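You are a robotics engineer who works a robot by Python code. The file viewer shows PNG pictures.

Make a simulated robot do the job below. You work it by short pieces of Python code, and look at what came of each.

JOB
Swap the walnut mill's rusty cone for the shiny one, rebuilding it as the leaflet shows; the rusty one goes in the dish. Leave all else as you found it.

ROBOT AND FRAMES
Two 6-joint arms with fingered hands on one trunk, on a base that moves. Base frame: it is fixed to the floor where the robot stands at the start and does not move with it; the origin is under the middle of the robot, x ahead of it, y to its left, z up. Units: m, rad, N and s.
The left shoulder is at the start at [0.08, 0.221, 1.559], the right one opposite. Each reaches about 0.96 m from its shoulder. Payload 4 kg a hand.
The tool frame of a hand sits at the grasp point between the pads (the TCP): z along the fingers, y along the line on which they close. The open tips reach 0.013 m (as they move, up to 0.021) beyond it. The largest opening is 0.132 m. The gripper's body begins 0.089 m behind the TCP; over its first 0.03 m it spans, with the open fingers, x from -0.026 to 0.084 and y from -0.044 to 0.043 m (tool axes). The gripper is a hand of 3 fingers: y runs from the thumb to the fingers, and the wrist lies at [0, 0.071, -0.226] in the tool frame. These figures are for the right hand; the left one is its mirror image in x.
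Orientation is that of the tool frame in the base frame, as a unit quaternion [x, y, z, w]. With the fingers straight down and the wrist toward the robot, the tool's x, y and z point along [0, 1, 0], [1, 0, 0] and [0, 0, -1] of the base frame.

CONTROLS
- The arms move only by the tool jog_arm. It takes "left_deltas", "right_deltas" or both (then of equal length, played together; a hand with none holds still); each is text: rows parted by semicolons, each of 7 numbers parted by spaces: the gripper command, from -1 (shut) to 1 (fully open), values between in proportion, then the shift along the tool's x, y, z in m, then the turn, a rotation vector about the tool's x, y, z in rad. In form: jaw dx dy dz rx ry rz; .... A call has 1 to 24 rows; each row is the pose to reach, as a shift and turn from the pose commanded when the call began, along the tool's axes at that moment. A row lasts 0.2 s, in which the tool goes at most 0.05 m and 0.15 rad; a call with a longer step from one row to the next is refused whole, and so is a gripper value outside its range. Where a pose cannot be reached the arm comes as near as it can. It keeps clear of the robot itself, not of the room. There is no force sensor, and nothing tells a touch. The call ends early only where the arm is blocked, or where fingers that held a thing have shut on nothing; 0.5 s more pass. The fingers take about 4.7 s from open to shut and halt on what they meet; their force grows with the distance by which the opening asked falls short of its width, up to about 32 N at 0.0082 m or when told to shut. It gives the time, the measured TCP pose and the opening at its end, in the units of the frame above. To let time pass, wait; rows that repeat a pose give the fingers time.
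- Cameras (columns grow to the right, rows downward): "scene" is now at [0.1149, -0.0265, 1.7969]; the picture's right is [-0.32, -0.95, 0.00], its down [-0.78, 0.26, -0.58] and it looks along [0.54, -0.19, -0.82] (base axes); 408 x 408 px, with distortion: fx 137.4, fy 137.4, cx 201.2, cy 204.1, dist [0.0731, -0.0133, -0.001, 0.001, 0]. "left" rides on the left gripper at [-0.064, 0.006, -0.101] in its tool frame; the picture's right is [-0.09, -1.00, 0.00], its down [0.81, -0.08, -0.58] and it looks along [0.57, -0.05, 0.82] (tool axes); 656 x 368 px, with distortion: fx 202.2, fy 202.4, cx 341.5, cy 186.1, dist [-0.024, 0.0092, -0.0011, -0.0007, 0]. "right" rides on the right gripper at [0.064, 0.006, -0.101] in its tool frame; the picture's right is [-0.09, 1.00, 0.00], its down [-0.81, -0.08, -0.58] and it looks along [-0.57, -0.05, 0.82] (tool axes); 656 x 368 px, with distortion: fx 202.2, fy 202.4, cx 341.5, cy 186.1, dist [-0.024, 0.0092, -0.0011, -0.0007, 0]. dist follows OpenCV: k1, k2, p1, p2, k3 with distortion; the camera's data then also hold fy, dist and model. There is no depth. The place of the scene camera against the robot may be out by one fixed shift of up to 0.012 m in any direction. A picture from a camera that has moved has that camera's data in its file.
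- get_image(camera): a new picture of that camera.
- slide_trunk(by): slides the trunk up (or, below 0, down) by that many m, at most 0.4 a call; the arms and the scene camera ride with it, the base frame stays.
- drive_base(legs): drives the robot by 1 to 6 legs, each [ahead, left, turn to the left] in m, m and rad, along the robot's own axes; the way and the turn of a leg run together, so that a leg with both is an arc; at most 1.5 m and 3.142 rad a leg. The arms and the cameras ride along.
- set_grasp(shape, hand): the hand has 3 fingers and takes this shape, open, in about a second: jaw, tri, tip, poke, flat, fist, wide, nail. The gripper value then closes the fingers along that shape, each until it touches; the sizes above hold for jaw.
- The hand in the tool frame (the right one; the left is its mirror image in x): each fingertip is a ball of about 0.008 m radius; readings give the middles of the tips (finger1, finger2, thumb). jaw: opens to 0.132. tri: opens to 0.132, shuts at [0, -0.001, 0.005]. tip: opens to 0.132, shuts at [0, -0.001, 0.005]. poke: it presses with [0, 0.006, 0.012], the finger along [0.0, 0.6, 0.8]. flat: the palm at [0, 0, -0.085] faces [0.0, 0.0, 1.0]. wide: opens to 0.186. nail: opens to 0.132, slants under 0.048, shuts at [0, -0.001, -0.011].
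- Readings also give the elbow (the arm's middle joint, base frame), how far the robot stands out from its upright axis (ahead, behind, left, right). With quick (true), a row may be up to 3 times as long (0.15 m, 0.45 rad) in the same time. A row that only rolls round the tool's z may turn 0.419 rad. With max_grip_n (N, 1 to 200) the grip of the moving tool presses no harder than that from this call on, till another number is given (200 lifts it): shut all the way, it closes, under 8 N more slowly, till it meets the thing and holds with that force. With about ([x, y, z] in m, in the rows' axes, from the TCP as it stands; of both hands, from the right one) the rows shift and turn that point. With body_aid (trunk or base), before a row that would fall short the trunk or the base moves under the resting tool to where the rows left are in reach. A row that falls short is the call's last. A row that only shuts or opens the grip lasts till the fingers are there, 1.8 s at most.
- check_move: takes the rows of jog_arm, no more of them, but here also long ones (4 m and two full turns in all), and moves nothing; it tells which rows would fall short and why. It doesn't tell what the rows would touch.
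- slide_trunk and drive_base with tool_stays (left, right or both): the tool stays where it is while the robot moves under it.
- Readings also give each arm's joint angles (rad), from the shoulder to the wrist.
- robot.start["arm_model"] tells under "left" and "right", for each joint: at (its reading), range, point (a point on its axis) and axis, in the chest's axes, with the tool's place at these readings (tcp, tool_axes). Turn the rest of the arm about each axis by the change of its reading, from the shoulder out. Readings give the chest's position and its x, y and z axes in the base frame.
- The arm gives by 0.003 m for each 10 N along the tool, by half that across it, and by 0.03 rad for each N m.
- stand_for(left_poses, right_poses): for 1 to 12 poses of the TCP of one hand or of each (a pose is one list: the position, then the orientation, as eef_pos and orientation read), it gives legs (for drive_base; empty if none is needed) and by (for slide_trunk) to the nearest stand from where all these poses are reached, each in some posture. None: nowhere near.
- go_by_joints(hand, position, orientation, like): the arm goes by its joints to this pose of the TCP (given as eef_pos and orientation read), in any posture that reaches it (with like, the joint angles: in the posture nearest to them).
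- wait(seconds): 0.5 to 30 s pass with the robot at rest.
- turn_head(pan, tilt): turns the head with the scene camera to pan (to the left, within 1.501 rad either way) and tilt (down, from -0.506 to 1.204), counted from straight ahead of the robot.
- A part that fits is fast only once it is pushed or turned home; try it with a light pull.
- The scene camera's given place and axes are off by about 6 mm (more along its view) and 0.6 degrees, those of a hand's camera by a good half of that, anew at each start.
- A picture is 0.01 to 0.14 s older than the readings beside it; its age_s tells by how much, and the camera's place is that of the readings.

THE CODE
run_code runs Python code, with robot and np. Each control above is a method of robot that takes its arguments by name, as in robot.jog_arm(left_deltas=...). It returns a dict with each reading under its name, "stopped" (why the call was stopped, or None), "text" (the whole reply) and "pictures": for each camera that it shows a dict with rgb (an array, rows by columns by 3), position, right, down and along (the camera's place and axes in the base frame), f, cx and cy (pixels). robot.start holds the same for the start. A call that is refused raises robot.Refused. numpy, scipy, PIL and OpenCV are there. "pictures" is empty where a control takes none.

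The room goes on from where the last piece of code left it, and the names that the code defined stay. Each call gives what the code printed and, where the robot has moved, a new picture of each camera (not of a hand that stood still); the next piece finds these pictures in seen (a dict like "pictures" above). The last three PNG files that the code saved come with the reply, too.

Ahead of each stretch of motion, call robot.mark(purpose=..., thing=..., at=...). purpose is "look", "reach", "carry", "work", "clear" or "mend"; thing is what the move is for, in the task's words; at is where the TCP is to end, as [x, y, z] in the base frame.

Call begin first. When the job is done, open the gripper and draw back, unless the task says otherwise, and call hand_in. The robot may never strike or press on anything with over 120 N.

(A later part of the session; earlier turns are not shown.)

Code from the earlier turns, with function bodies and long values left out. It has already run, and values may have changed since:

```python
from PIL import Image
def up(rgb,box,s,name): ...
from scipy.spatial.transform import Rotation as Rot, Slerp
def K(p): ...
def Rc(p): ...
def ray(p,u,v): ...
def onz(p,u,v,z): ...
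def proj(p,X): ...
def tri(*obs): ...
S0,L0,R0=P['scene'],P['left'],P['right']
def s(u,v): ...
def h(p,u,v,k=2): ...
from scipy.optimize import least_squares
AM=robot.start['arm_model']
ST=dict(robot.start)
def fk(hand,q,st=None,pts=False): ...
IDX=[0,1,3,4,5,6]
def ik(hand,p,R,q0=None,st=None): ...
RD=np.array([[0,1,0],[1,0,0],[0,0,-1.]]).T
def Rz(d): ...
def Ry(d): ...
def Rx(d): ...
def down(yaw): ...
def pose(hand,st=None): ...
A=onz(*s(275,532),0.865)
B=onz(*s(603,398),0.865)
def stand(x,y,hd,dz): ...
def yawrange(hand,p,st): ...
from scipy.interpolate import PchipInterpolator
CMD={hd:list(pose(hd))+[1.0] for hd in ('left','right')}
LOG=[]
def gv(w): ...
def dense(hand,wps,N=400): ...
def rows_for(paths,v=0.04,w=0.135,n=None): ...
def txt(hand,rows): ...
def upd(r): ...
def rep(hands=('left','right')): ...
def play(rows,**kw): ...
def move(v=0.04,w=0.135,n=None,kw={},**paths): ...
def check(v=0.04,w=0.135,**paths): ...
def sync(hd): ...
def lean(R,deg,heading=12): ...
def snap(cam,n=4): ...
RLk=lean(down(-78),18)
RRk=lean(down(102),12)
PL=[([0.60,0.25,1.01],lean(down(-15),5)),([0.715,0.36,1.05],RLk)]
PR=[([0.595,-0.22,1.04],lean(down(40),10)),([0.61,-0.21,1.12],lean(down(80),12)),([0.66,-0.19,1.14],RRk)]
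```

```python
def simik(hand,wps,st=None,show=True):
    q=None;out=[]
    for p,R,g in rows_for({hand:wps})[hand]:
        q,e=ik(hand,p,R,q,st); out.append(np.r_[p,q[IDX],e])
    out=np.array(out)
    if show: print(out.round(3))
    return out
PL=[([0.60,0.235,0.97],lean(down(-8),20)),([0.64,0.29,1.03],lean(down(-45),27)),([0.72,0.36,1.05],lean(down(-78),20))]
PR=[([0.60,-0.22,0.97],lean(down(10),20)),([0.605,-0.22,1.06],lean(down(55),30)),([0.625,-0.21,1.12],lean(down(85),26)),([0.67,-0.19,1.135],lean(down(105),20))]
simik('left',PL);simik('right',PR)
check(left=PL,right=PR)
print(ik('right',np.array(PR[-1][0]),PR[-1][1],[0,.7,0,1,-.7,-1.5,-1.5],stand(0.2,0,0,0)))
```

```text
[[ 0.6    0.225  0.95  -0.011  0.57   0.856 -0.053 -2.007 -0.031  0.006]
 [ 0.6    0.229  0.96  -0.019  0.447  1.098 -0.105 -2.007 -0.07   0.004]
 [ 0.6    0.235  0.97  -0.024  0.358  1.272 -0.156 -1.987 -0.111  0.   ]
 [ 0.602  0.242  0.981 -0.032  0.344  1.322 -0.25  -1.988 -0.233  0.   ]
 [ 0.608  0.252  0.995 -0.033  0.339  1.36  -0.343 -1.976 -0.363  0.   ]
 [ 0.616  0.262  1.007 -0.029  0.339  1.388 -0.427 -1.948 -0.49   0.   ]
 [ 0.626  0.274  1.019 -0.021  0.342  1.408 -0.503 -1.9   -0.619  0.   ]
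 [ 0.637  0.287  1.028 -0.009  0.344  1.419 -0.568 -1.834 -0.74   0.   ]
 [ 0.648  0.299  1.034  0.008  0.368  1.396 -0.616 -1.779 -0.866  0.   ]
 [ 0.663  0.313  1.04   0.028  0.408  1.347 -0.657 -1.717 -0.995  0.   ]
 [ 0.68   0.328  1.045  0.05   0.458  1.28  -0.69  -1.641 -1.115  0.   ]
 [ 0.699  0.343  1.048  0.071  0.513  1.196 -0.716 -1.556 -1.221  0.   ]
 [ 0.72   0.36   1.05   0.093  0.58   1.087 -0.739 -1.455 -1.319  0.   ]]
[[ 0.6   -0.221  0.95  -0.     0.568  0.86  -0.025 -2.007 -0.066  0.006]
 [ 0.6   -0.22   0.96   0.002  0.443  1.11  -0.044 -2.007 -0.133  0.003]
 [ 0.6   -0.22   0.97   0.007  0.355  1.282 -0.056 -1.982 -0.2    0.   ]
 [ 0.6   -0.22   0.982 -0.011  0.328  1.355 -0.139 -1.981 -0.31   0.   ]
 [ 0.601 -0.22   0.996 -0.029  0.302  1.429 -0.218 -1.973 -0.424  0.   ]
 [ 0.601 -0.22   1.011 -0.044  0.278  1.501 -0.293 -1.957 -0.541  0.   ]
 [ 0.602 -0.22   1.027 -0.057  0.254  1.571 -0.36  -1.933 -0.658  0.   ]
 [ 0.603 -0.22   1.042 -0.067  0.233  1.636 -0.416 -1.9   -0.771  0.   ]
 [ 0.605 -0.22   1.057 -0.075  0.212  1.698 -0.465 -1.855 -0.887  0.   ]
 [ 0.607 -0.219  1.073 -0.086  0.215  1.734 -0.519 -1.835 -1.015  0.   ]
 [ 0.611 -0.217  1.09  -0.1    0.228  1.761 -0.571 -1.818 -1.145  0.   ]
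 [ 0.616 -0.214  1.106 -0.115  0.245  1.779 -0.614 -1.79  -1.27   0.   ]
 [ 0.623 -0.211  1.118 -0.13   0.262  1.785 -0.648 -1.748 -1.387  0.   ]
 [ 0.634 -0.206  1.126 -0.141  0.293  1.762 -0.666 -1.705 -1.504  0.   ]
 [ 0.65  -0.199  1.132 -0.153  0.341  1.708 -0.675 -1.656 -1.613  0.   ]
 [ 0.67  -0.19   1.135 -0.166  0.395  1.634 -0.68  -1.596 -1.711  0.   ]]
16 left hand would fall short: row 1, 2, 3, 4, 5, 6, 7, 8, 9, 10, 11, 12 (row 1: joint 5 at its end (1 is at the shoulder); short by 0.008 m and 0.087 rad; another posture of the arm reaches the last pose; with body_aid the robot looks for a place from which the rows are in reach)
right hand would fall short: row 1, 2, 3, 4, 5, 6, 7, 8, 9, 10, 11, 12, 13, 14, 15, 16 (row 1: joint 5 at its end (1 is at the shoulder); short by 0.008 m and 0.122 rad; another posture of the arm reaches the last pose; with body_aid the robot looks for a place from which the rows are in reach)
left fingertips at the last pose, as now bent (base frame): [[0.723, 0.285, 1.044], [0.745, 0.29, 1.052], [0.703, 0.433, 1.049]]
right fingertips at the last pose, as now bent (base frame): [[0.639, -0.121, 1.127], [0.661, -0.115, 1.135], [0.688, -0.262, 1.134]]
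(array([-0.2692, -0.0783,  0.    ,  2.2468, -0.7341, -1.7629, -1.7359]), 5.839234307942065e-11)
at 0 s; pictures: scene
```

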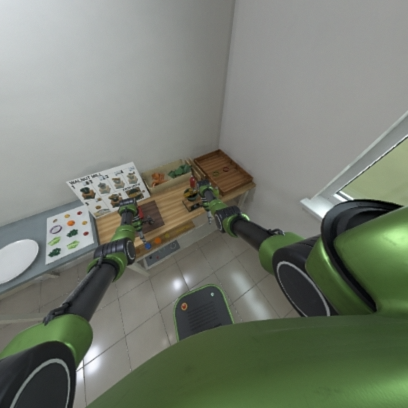

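```python
def ck(hand,wps,**k):
    rows=rows_for({hand:wps},**k)[hand]
    if len(rows)>24: rows=[rows[i] for i in np.linspace(0,len(rows)-1,24).astype(int)]
    r=robot.check_move(**{hand+'_deltas':txt(hand,rows)}); return len(rows),r['text'].split('\n')[0][:260]
p0=CMD['right'][0]
for d,l,y in (([0,0,0],0.1,0),([0,0,0],7,0),([0,0,0],20,0),([0,0,0],35,0),([0.01,0,0],0,0),([0,0,-0.02],0,0),([0,0,0],0,30),([0,0,0],10,60),([0,0,0],15,-60)):
    w=[(p0+d,lean(down(y),l))]
    print(d,l,y,ck('right',w),simik('right',w,show=False)[:,7].round(2))
```

```text
[0, 0, 0] 0.1 0 (1, 'every row is in reach') [-1.98]
[0, 0, 0] 7 0 (1, 'right hand would fall short: row 1 (row 1: joint 5 at its end (1 is at the shoulder); short by 0.001 m and 0.105 rad; no clear posture reaches the last pose from here; it does with the base 0.318 m ahead and 0.318 to the left; it does with the tool turned by [') [-2.]
[0, 0, 0] 20 0 (3, 'every row is in reach') [-2.   -1.97 -1.91]
[0, 0, 0] 35 0 (5, 'right hand would fall short: row 1 (row 1: joint 5 at its end (1 is at the shoulder); short by 0.001 m and 0.105 rad; another posture of the arm reaches the last pose; with body_aid the robot looks for a place from which the rows are in reach)') [-2.   -1.96 -1.9  -1.8  -1.69]
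[0.01, 0, 0] 0 0 (1, 'every row is in reach') [-1.9]
[0, 0, -0.02] 0 0 (1, 'every row is in reach') [-1.81]
[0, 0, 0] 0 30 (4, 'every row is in reach') [-1.98 -1.98 -1.97 -1.95]
[0, 0, 0] 10 60 (8, 'every row is in reach') [-1.99 -1.99 -1.98 -1.96 -1.93 -1.88 -1.83 -1.77]
[0, 0, 0] 15 -60 (8, 'every row is in reach') [-1.99 -2.   -1.98 -1.96 -1.92 -1.87 -1.81 -1.74]
at 0 s; pictures: scene
```

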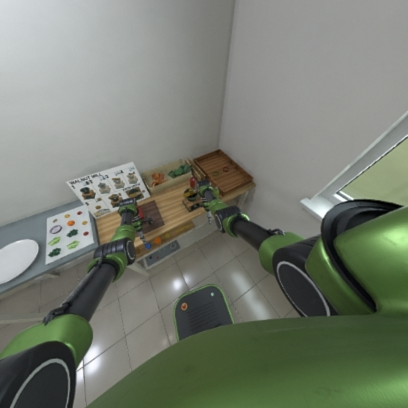

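```python
PL=[([0.60,0.235,0.945],lean(down(-22),16)),([0.635,0.29,1.02],lean(down(-52),27)),([0.72,0.36,1.05],lean(down(-78),20))]
PR=[([0.60,-0.221,0.946],lean(down(22),16)),([0.605,-0.22,1.05],lean(down(60),30)),([0.625,-0.21,1.12],lean(down(85),26)),([0.67,-0.19,1.135],lean(down(105),20))]
a=ck('left',PL);b=ck('right',PR);print(a,b)
if 'every row' in a[1] and 'every row' in b[1]:
    robot.mark(purpose='look',thing='leaflet and walnut mill',at=PR[-1][0])
    r=move(left=PL,right=PR)
    print(r['pictures'].keys())
```

```text
(12, 'left hand would fall short: row 1 (row 1: joint 5 at its end (1 is at the shoulder); short by 0.002 m and 0.07 rad; another posture of the arm reaches the last pose; with body_aid the robot looks for a place from which the rows are in reach)') (15, 'right hand would fall short: row 1 (row 1: joint 5 at its end (1 is at the shoulder); short by 0.002 m and 0.07 rad; another posture of the arm reaches the last pose; with body_aid the robot looks for a place from which the rows are in reach)')
at 0 s; pictures: scene
```

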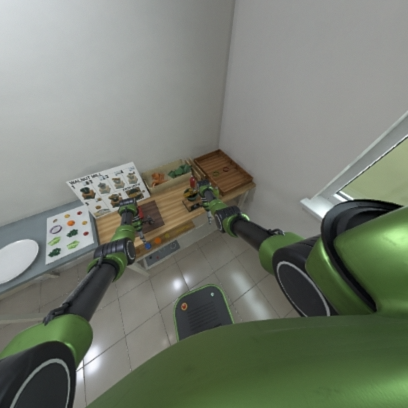

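```python
PL=[([0.602,0.225,0.936],lean(down(-6),4))]+PL
PR=[([0.601,-0.221,0.937],lean(down(6),4))]+PR
a=ck('left',PL);b=ck('right',PR);print(a,b)
if 'every row' in a[1] and 'every row' in b[1]:
    robot.mark(purpose='look',thing='leaflet and walnut mill',at=PR[-1][0])
    r=move(left=PL,right=PR)
    print(r['pictures'].keys())
    L1,R1,S1=snap('left'),snap('right'),snap('scene')
    up(L1['rgb'],(0,0,656,368),2.5,'a.png');up(R1['rgb'],(0,0,656,368),2.5,'b.png')
```

```text
(12, 'every row is in reach') (15, 'every row is in reach')
left pos [0.7176 0.361  1.0525] err mm [-2.4  1.   2.5] rot err deg [-0.   -0.16  0.01] w 0.1319 q [0.094, 0.557, 0.0, 1.141, -0.737, -1.475, -1.339]
right pos [ 0.6677 -0.1895  1.1367] err mm [-2.3  0.5  1.7] rot err deg [-0.08  0.13 -0.08] w 0.1319 q [-0.171, 0.387, 0.0, 1.662, -0.684, -1.613, -1.717]
t 3.8 chest [0.004, 0.0001, 1.5596]
dict_keys([])
at 4 s; pictures: scene, right, left, a.png, b.png
```

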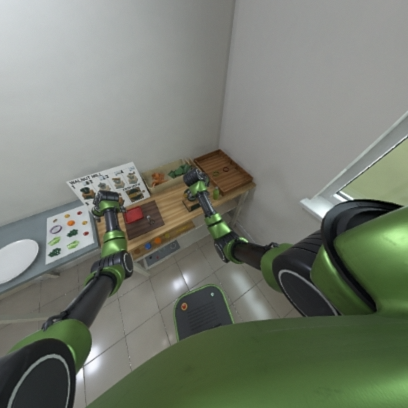

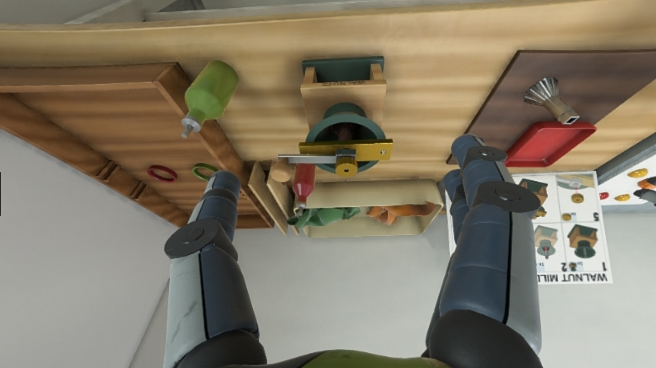

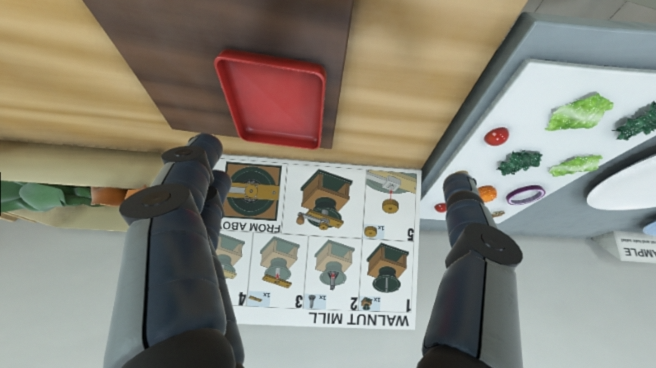

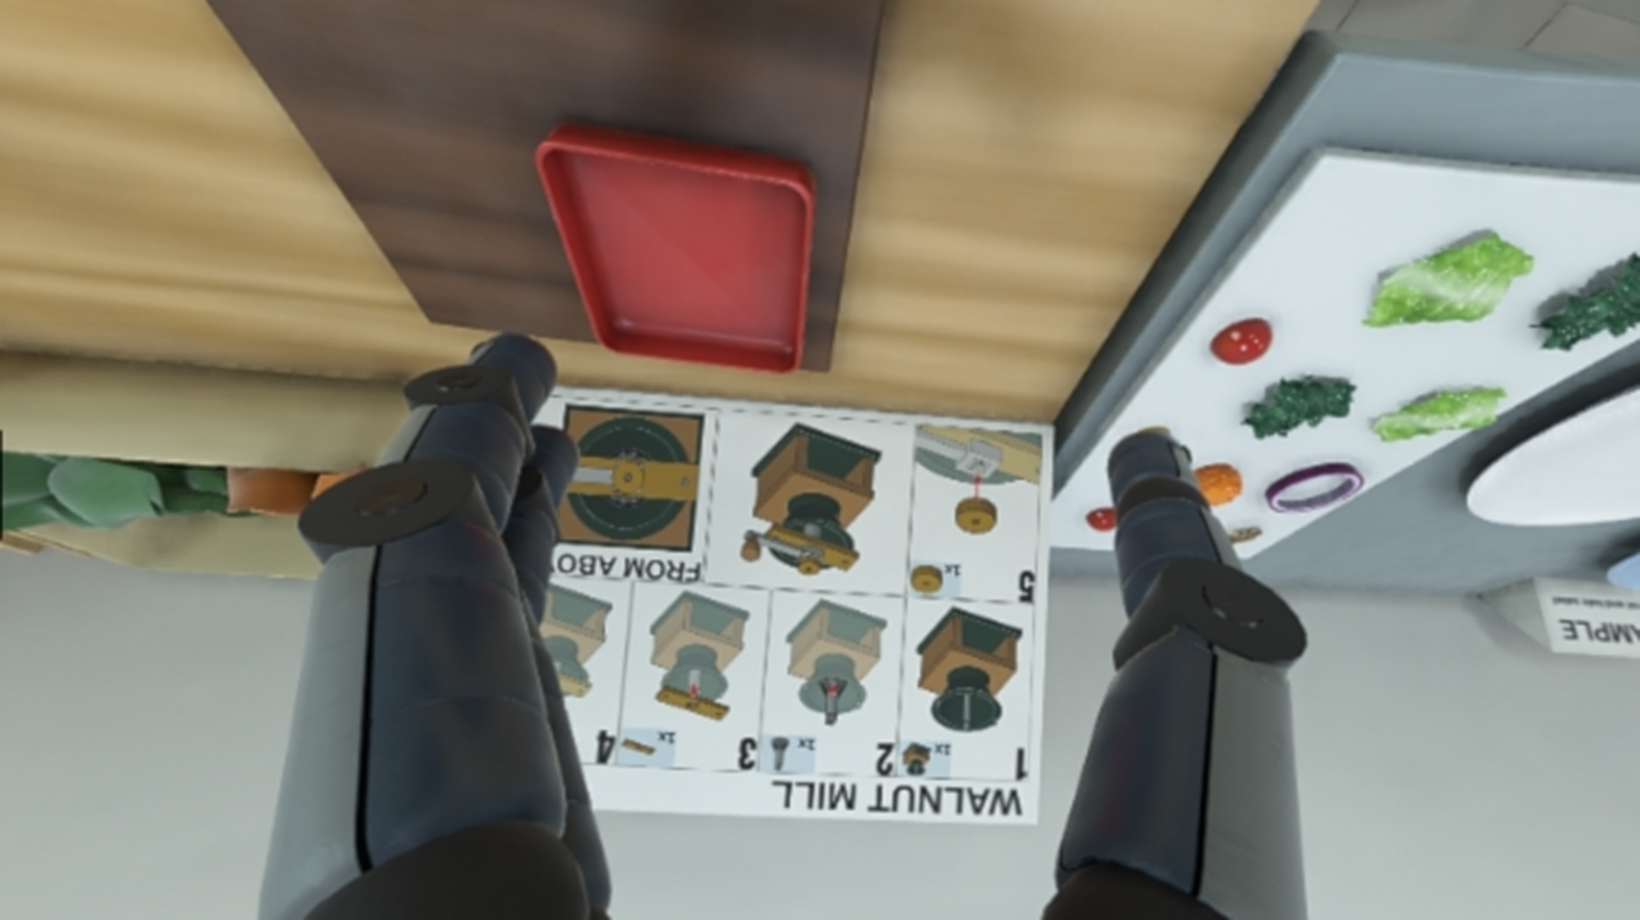

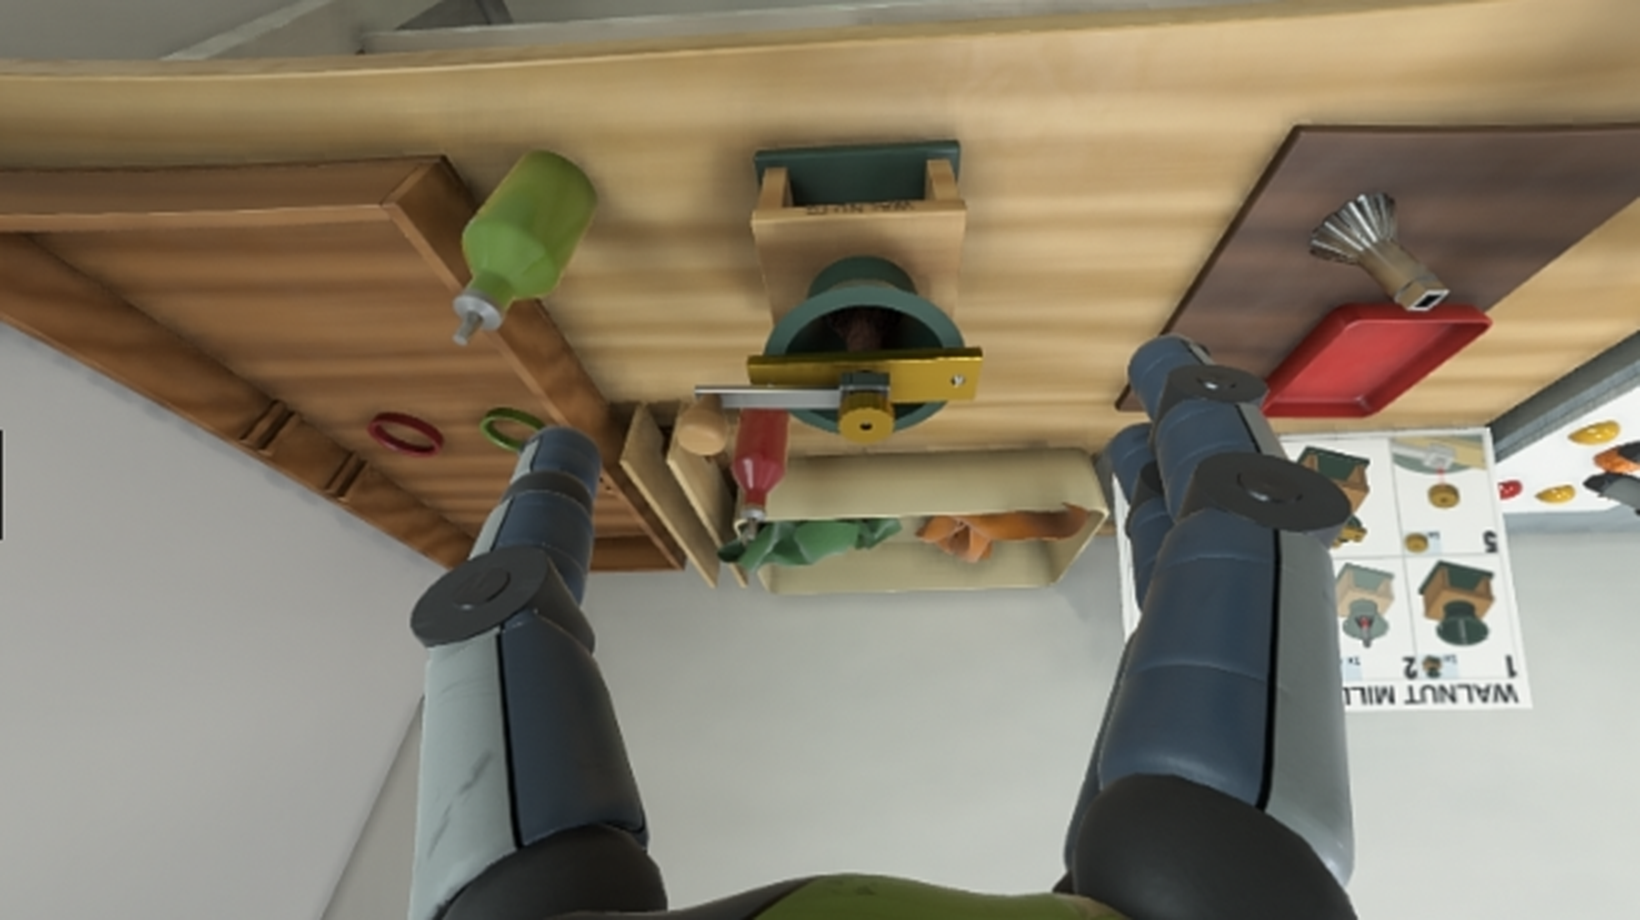

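```python
def upr(rgb,box,s,name):
    im=Image.fromarray(rgb).crop(box); im=im.resize((int(im.width*s),int(im.height*s)),Image.LANCZOS).rotate(180); im.save(name)
upr(L1['rgb'],(210,150,430,335),6,'a.png')
up(R1['rgb'],(260,50,410,190),8,'b.png')
up(R1['rgb'],(500,60,610,140),10,'c.png')
```

```text
at 4 s; pictures: a.png, b.png, c.png
```

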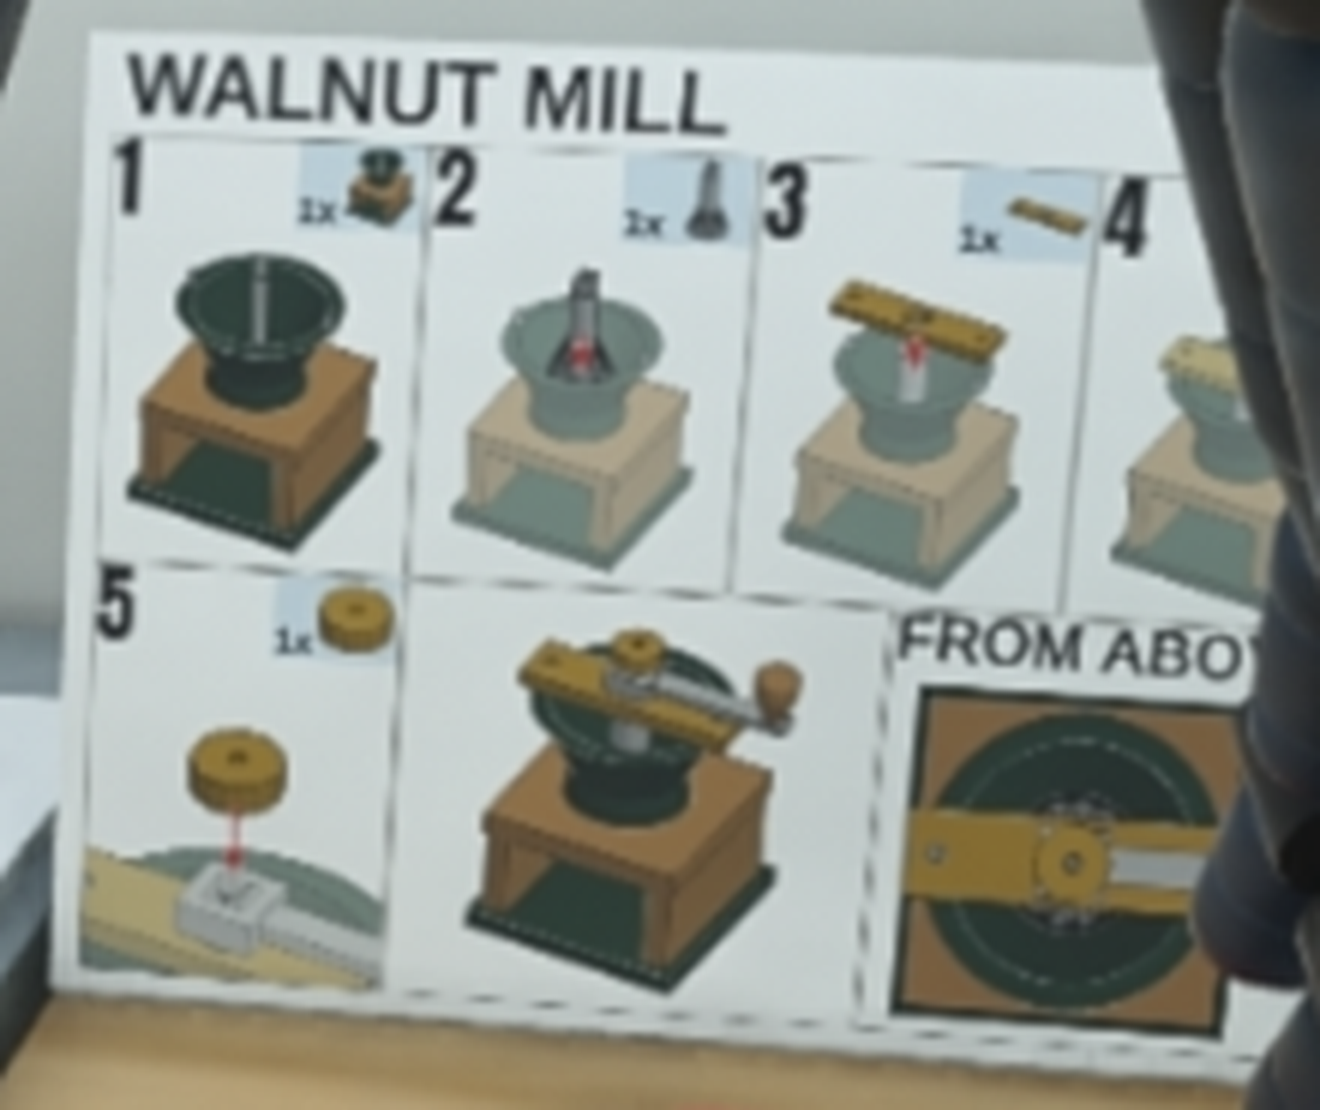

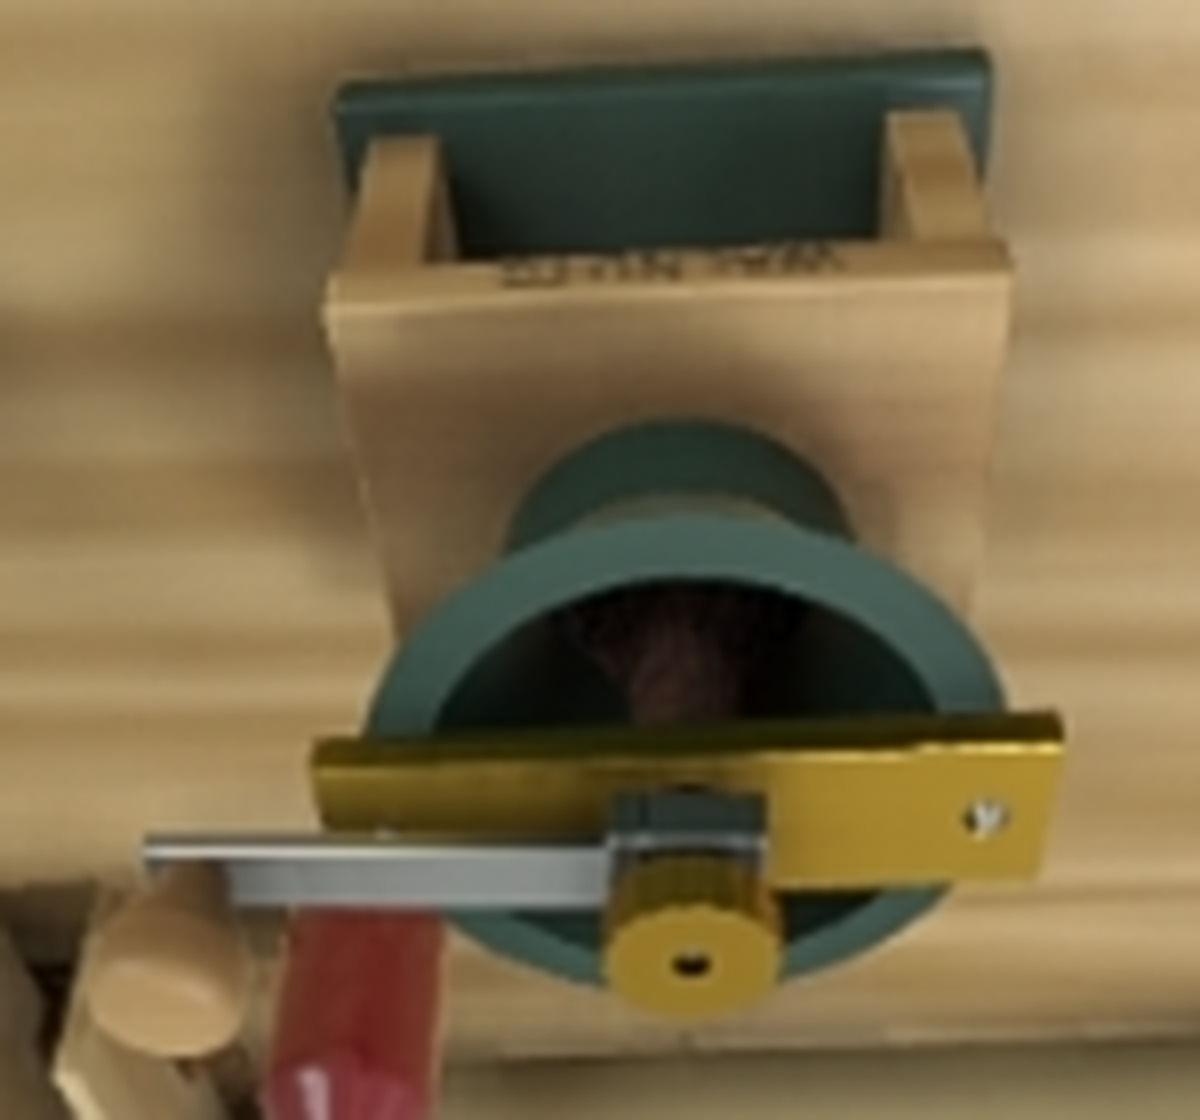

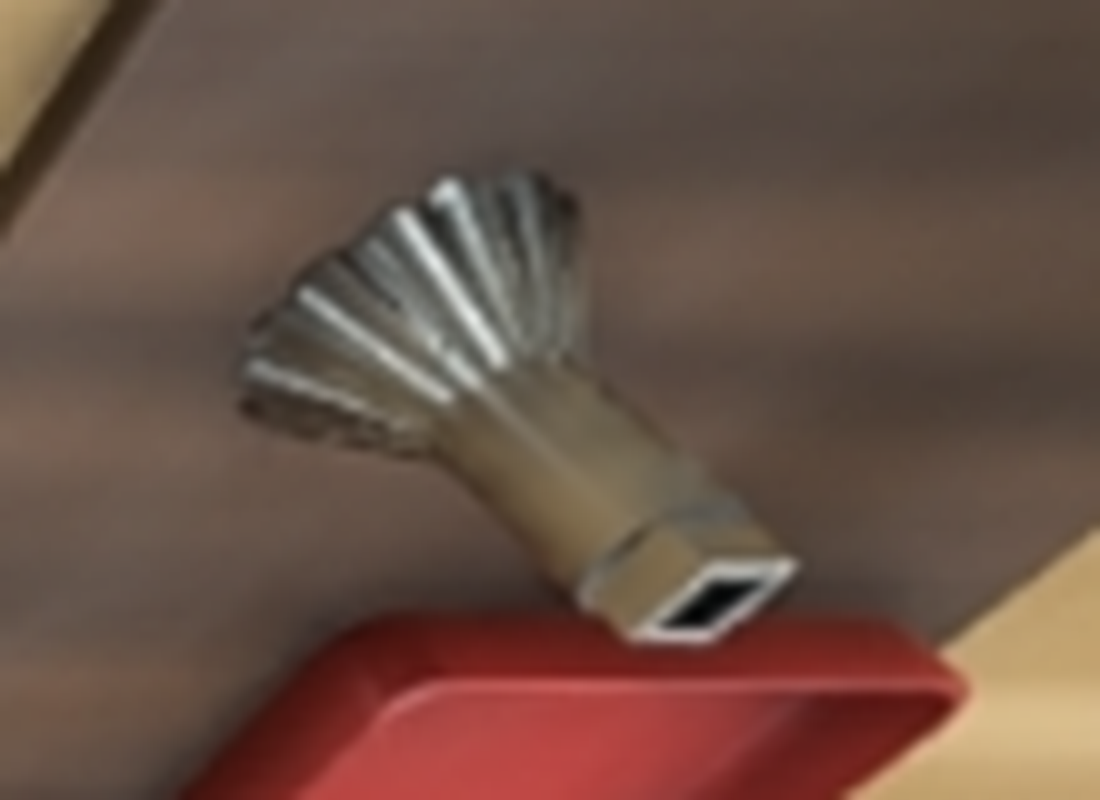

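```python
def c(p,box,k): return lambda u,v:(p,box[0]+(u+.5)/k-.5,box[1]+(v+.5)/k-.5)
m1=c(R1,(260,50),8); k1=c(R1,(500,60),10); r1=c(R1,(0,0),2.5); l1=c(L1,(0,0),2.5)
print('cone top',tri(k1(712,602),h(L0,160,177)))
print('mat far right',tri(r1(1117,410),l1(430,322)))
print('mat near right',tri(r1(1294,126),s(688,567)))
print('board front right top',tri(m1(325,318),h(R0,1102,352)))
print('wall foot right',tri(m1(370,138),h(R0,982,272)),tri(m1(437,135),h(R0,984,245)))
print('brass leaflet',tri(r1(1444,495),l1(976,516),h(L0,175,672)))
print('leaflet TL',tri(r1(1531,707),l1(1037,823)))
print('leaflet BL',tri(r1(1489,428),l1(1054,424)))
for z in (0.86,0.87,0.93,0.94): print(z,onz(*m1(335,100),z),onz(*m1(990,62),z),onz(*m1(325,318),z),onz(*m1(1012,272),z))
for z in (1.0,1.02,1.04,1.05,1.06): print(z,'nut',onz(*m1(690,963),z),'pin',onz(*m1(986,817),z),'knob',onz(*m1(165,990),z))
print('dish',[onz(*l1(u,v),0.88) for u,v in((535,145),(815,185),(800,372),(600,350))])
print('bottle',onz(*r1(555,190),0.86),onz(*r1(465,335),0.99))
print('box',onz(*r1(1095,447),0.86),onz(*r1(800,458),0.86))
```

```text
cone top (array([0.7056, 0.1788, 0.957 ]), [0.0015, 0.0015])
mat far right (array([0.9092, 0.1265, 0.8749]), [0.0004, 0.0004])
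mat near right (array([0.654 , 0.0846, 0.8673]), [0.0042, 0.0042])
board front right top (array([ 0.7332, -0.2337,  0.9361]), [0.0014, 0.0014])
wall foot right (array([ 0.7305, -0.2309,  0.8757]), [0.001, 0.001]) (array([ 0.7269, -0.2182,  0.877 ]), [0.0014, 0.0014])
brass leaflet (array([0.9245, 0.5156, 0.9341]), [0.0013, 0.0005, 0.0016])
leaflet TL (array([1.0258, 0.5992, 1.1274]), [0.0003, 0.0003])
leaflet BL (array([0.8777, 0.5668, 0.8678]), [0.002, 0.002])
0.86 [ 0.7326 -0.2387  0.86  ] [ 0.7046 -0.1107  0.86  ] [ 0.7791 -0.2405  0.86  ] [ 0.7445 -0.0918  0.86  ]
0.87 [ 0.7281 -0.2377  0.87  ] [ 0.7008 -0.1134  0.87  ] [ 0.7732 -0.2395  0.87  ] [ 0.7396 -0.0951  0.87  ]
0.93 [ 0.7008 -0.232   0.93  ] [ 0.6784 -0.1297  0.93  ] [ 0.738  -0.2334  0.93  ] [ 0.7103 -0.1146  0.93  ]
0.94 [ 0.6963 -0.231   0.94  ] [ 0.6747 -0.1324  0.94  ] [ 0.7321 -0.2324  0.94  ] [ 0.7054 -0.1179  0.94  ]
1.0 nut [ 0.8226 -0.1532  1.    ] pin [ 0.7735 -0.1074  1.    ] knob [ 0.8473 -0.2585  1.    ]
1.02 nut [ 0.7989 -0.1582  1.02  ] pin [ 0.7545 -0.1168  1.02  ] knob [ 0.8212 -0.2534  1.02  ]
1.04 nut [ 0.7751 -0.1632  1.04  ] pin [ 0.7354 -0.1262  1.04  ] knob [ 0.795  -0.2483  1.04  ]
1.05 nut [ 0.7632 -0.1657  1.05  ] pin [ 0.7258 -0.1308  1.05  ] knob [ 0.782  -0.2458  1.05  ]
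1.06 nut [ 0.7513 -0.1682  1.06  ] pin [ 0.7163 -0.1355  1.06  ] knob [ 0.7689 -0.2433  1.06  ]
dish [array([0.7698, 0.2169, 0.88  ]), array([0.7483, 0.3433, 0.88  ]), array([0.8719, 0.3622, 0.88  ]), array([0.8945, 0.2327, 0.88  ])]
bottle [ 0.7753 -0.3713  0.86  ] [ 0.7907 -0.3822  0.99  ]
box [0.9873 0.1537 0.86  ] [ 1.0592 -0.1832  0.86  ]
at 4 s; pictures: none, as the robot has not moved
```

```python
M=np.array([0.779,-0.161,0]);HD=13.0
U=Rz(HD)[:,0];V=Rz(HD)[:,1];Z=np.array([0,0,1.])
def T(u,v,z): return M+u*U+v*V+z*Z
def yr(hand,p,st):
    sg=1 if hand=='right' else -1; ok=[]
    q=np.array([0,0.7,0,1.0,-0.6,-1.3,-2.0])
    for y in range(40,251,10):
        qq,e=ik(hand,np.array(p),down(sg*y),q,st)
        if e<2e-4 and qq[3]>0.35 and abs(qq[5])<1.98 and abs(qq[6])<2.95: ok.append(sg*y)
    return (ok[0],ok[-1]) if ok else None
for d,v,dz in ((0.52,0,0),(0.56,0,0),(0.56,0.03,0),(0.58,0.03,-0.04),(0.54,0.04,0)):
    b=T(-d,v,0); st=stand(b[0],b[1],HD,dz);print(d,v,dz,b)
    for hand,ps in (('right',[T(0,0,1.0),T(0,0,1.04),T(0,0,1.12),T(-0.05,0.17,0.875),T(0.02,0.2,0.875),T(0,-0.15,1.1)]),('left',[T(0,0,1.0),T(0,0,1.15),[0.706,0.179,0.94],[0.82,0.29,0.95]])):
        print('  ',hand,[yr(hand,p,st) for p in ps])
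print(onz(S0,205,286,0.25),onz(S0,176,300,0.25))
print('shelf',[onz(*s(780,700),z) for z in (0.2,0.3,0.4)],[onz(*s(870,578),z) for z in (0.5,0.6)])
```

```text
0.52 0 0 [ 0.2723 -0.278   0.    ]
   right [(110, 210), (120, 210), (140, 200), (160, 230), None, (120, 190)]
   left [(-80, -180), (-120, -180), (-40, -250), (-80, -140)]
0.56 0 0 [ 0.2334 -0.287   0.    ]
   right [(100, 200), (110, 200), (130, 200), (180, 220), None, (120, 190)]
   left [(-70, -180), (-110, -180), (-40, -250), (-110, -140)]
0.56 0.03 0 [ 0.2266 -0.2577  0.    ]
   right [(100, 200), (110, 200), (130, 200), (160, 220), None, (110, 180)]
   left [(-70, -180), (-110, -180), (-40, -250), (-110, -140)]
0.58 0.03 -0.04 [ 0.2071 -0.2622  0.    ]
   right [(110, 200), (120, 200), (130, 200), (150, 220), None, (120, 180)]
   left [(-80, -180), (-110, -180), (-40, -250), (-100, -140)]
0.54 0.04 0 [ 0.2438 -0.2435  0.    ]
   right [(110, 200), (120, 200), (130, 200), (140, 220), (210, 220), (110, 180)]
   left [(-80, -180), (-110, -180), (-40, -250), (-90, -140)]
[ 0.2278 -0.1044  0.25  ] [0.2134 0.1794 0.25  ]
shelf [array([0.6918, 0.0418, 0.2   ]), array([0.6557, 0.0375, 0.3   ]), array([0.6195, 0.0333, 0.4   ])] [array([ 0.7388, -0.1665,  0.5   ]), array([ 0.6907, -0.1557,  0.6   ])]
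at 4 s; pictures: none, as the robot has not moved
```

```python
PR=[(T(-0.06,0,1.115),down(150))]
b=ck('right',PR);print(b)
if 'every row' in b[1]:
    robot.mark(purpose='reach',thing='brass nut of the walnut mill',at=PR[-1][0].tolist())
    move(right=PR)
    R2=snap('right'); S2=snap('scene')
    th=np.radians(13); Vm=np.array([[np.sin(th),-(1-np.cos(th))],[1-np.cos(th),np.sin(th)]])/th
    al=np.linalg.solve(Vm,T(-0.53,0.02,0)[:2]);print(al)
    r=robot.drive_base(legs=[[float(al[0]),float(al[1]),float(th)]],tool_stays='right');upd(r);print(r['text'])
    sync('left');sync('right')
    L3,R3,S3=snap('left'),snap('right'),snap('scene')
    upr(L3['rgb'],(0,0,656,368),2.5,'a.png');up(R2['rgb'],(0,0,656,368),2.5,'b.png')
```

```text
(7, 'every row is in reach')
right pos [ 0.719  -0.1736  1.1182] err mm [-1.5  0.9  3.2] rot err deg [ 0.16 -0.04  0.16] w 0.1319 q [-0.14, 0.597, 0.0, 1.306, -0.415, -1.333, -2.501]
t 6.3 chest [0.0049, 0.0004, 1.5578]
[ 0.2274 -0.2889]
t: 14.2
left_eef_pos: [0.8808, 0.253, 1.0513]
left_orientation: [0.962, 0.213, 0.169, -0.037]
left_grip_width: 0.1319
left_shape: jaw
left_fingertips: [[-0.0119, 0.0743, 0.0051], [0.0123, 0.0738, 0.0044], [-0.0004, -0.075, 0.0043]]
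left_joint angles: [0.093, 0.562, 0.0, 1.133, -0.737, -1.475, -1.337]
left_elbow: [0.5129, 0.05, 1.2624]
right_eef_pos: [0.7226, -0.1728, 1.1167]
right_orientation: [-0.5, 0.866, 0.0, 0.0]
right_grip_width: 0.1319
right_shape: jaw
right_fingertips: [[0.0118, 0.0739, 0.0049], [-0.0125, 0.0733, 0.005], [-0.0009, -0.0748, 0.0039]]
right_joint angles: [-0.642, 0.18, 0.0, 1.944, -0.726, -1.881, -2.065]
right_elbow: [0.4576, -0.3781, 1.1971]
trunk travel left (down, up): [-0.811, 0.029]
robot x, y, heading: [0.2642, -0.2604, 0.224]
stands out: [0.757, 0.29, 0.447, 0.32]
chest position: [0.2673, -0.2578, 1.5592]
chest axes: [[0.9741, 0.2261, -0.0029], [-0.2261, 0.9741, -0.0006], [0.0027, 0.0012, 1.0]]
head pan, tilt: [-0.326, 0.955]
at 14 s; pictures: scene, right, left, a.png, b.png
```

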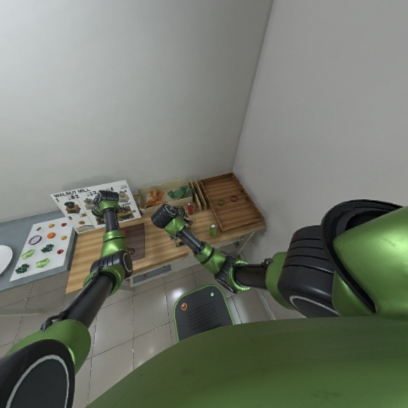

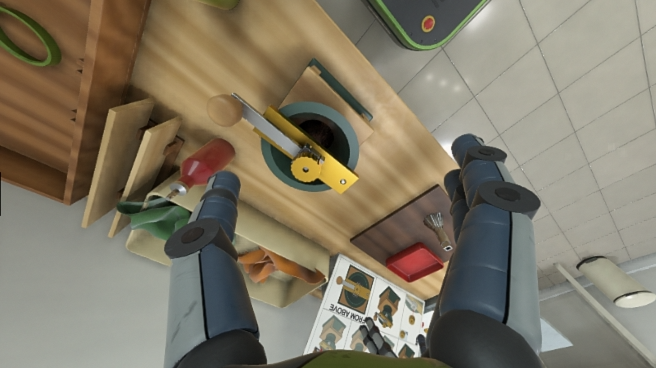

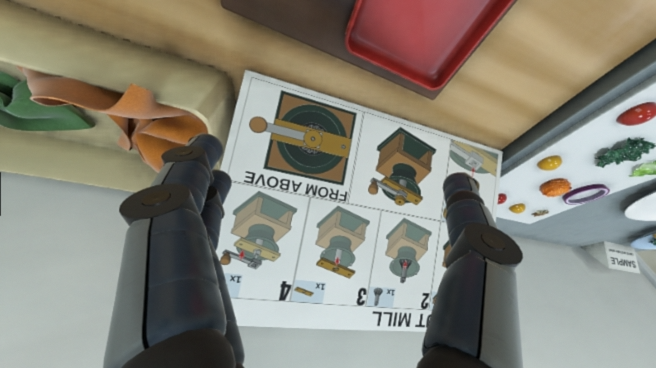

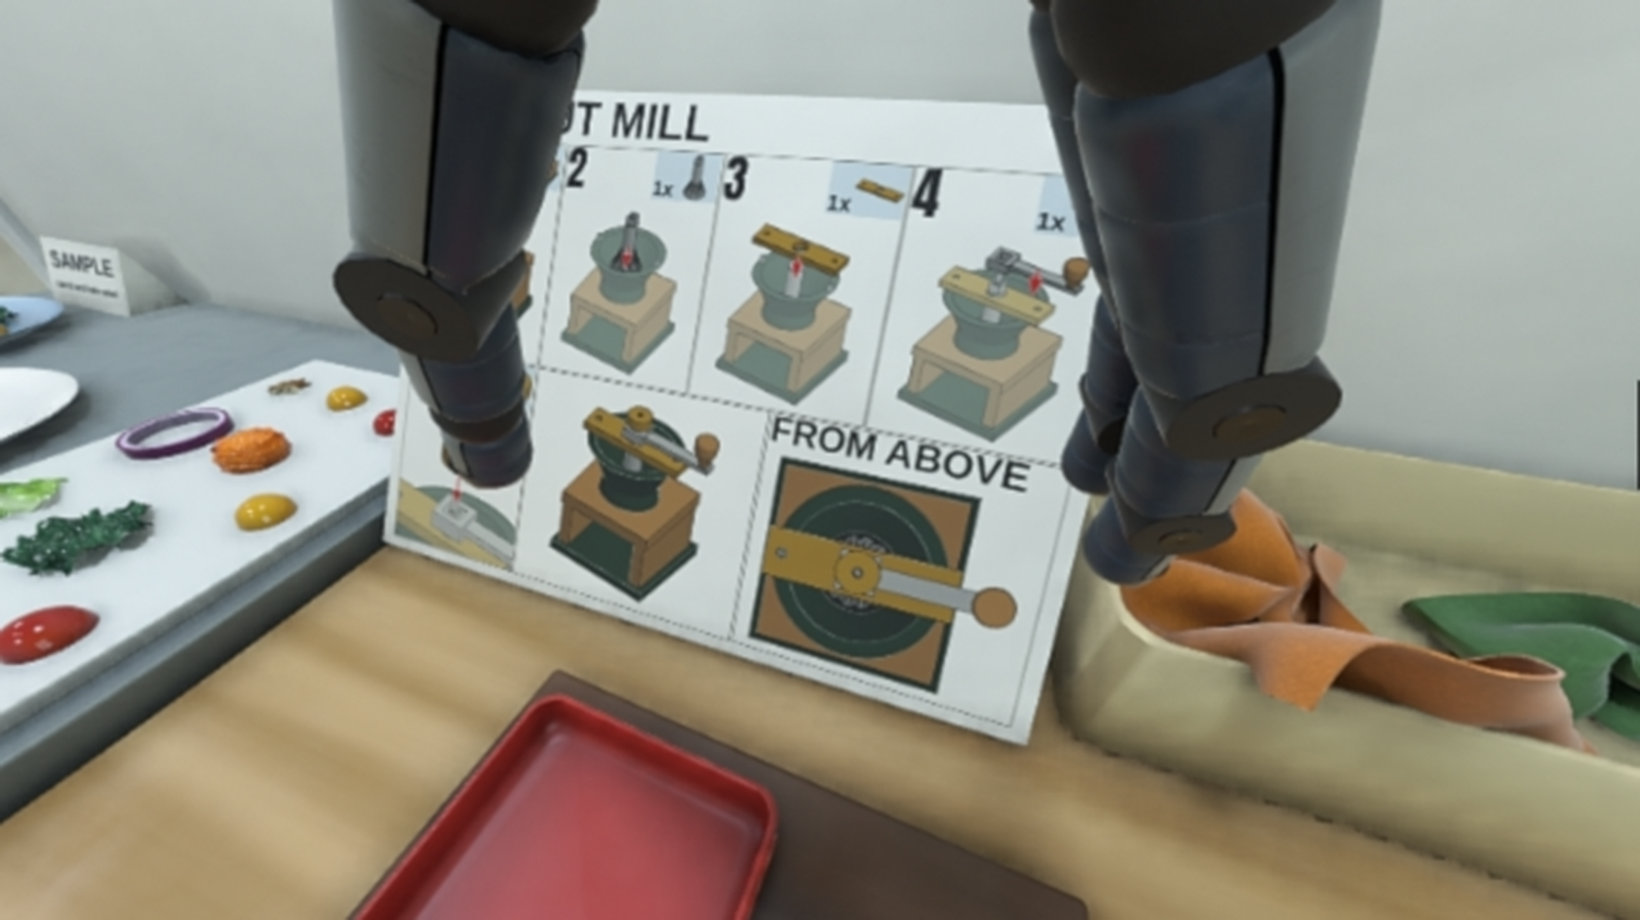

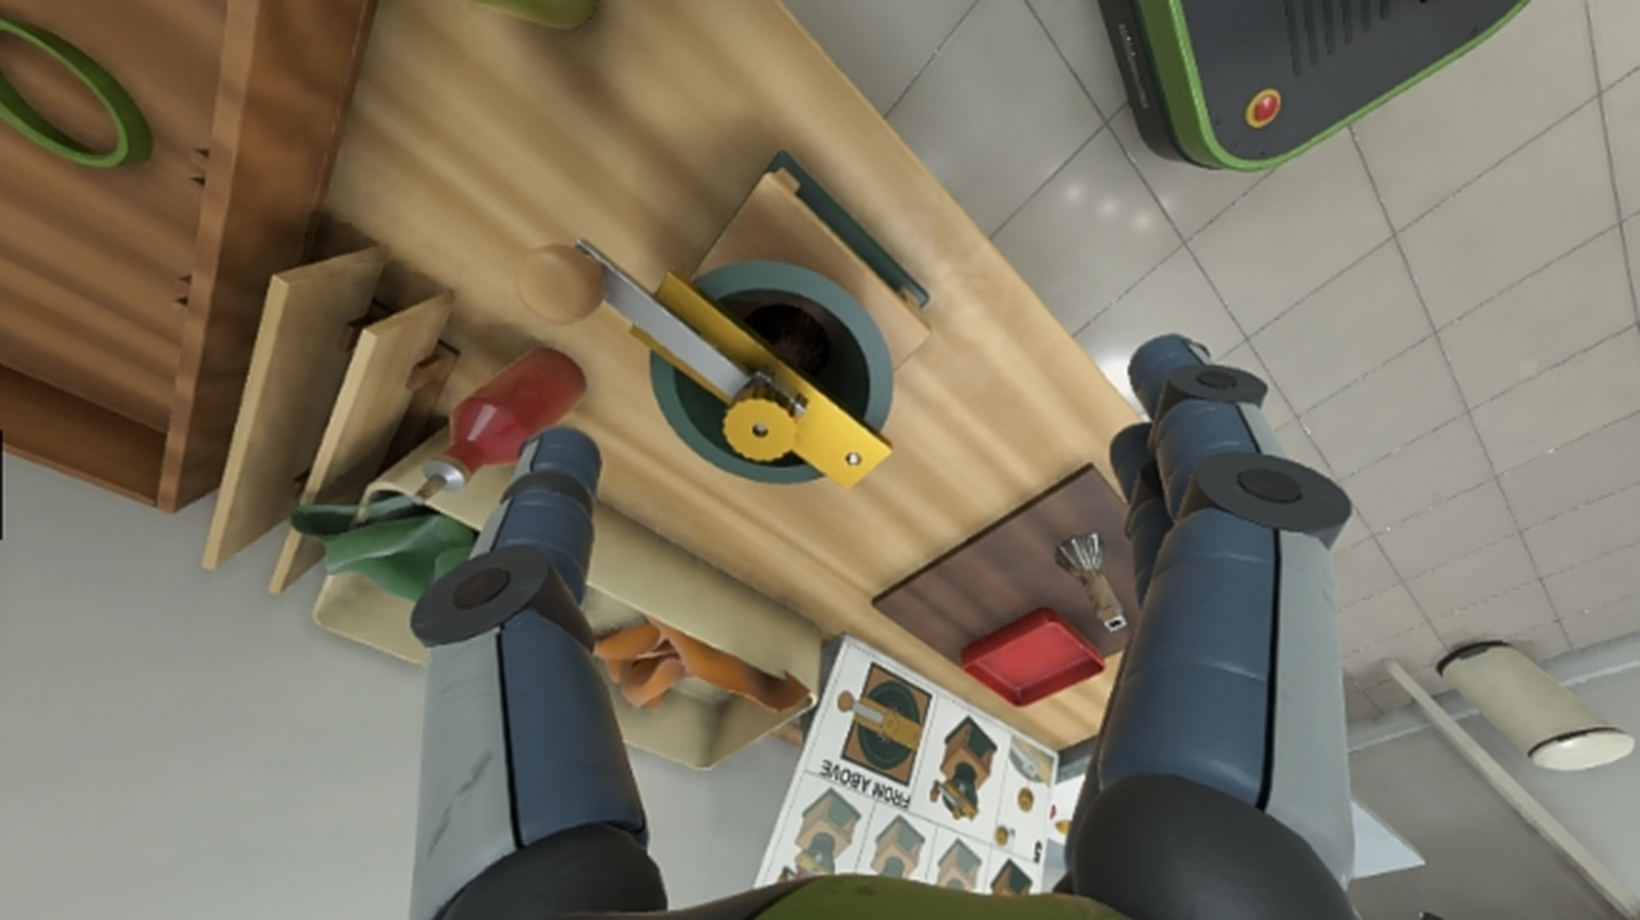

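```python
upr(L3['rgb'],(215,80,375,290),6,'a.png')
up(R3['rgb'],(200,50,380,200),8,'b.png')
up(R2['rgb'],(200,50,380,200),8,'c.png')
```

```text
at 14 s; pictures: a.png, b.png, c.png
```

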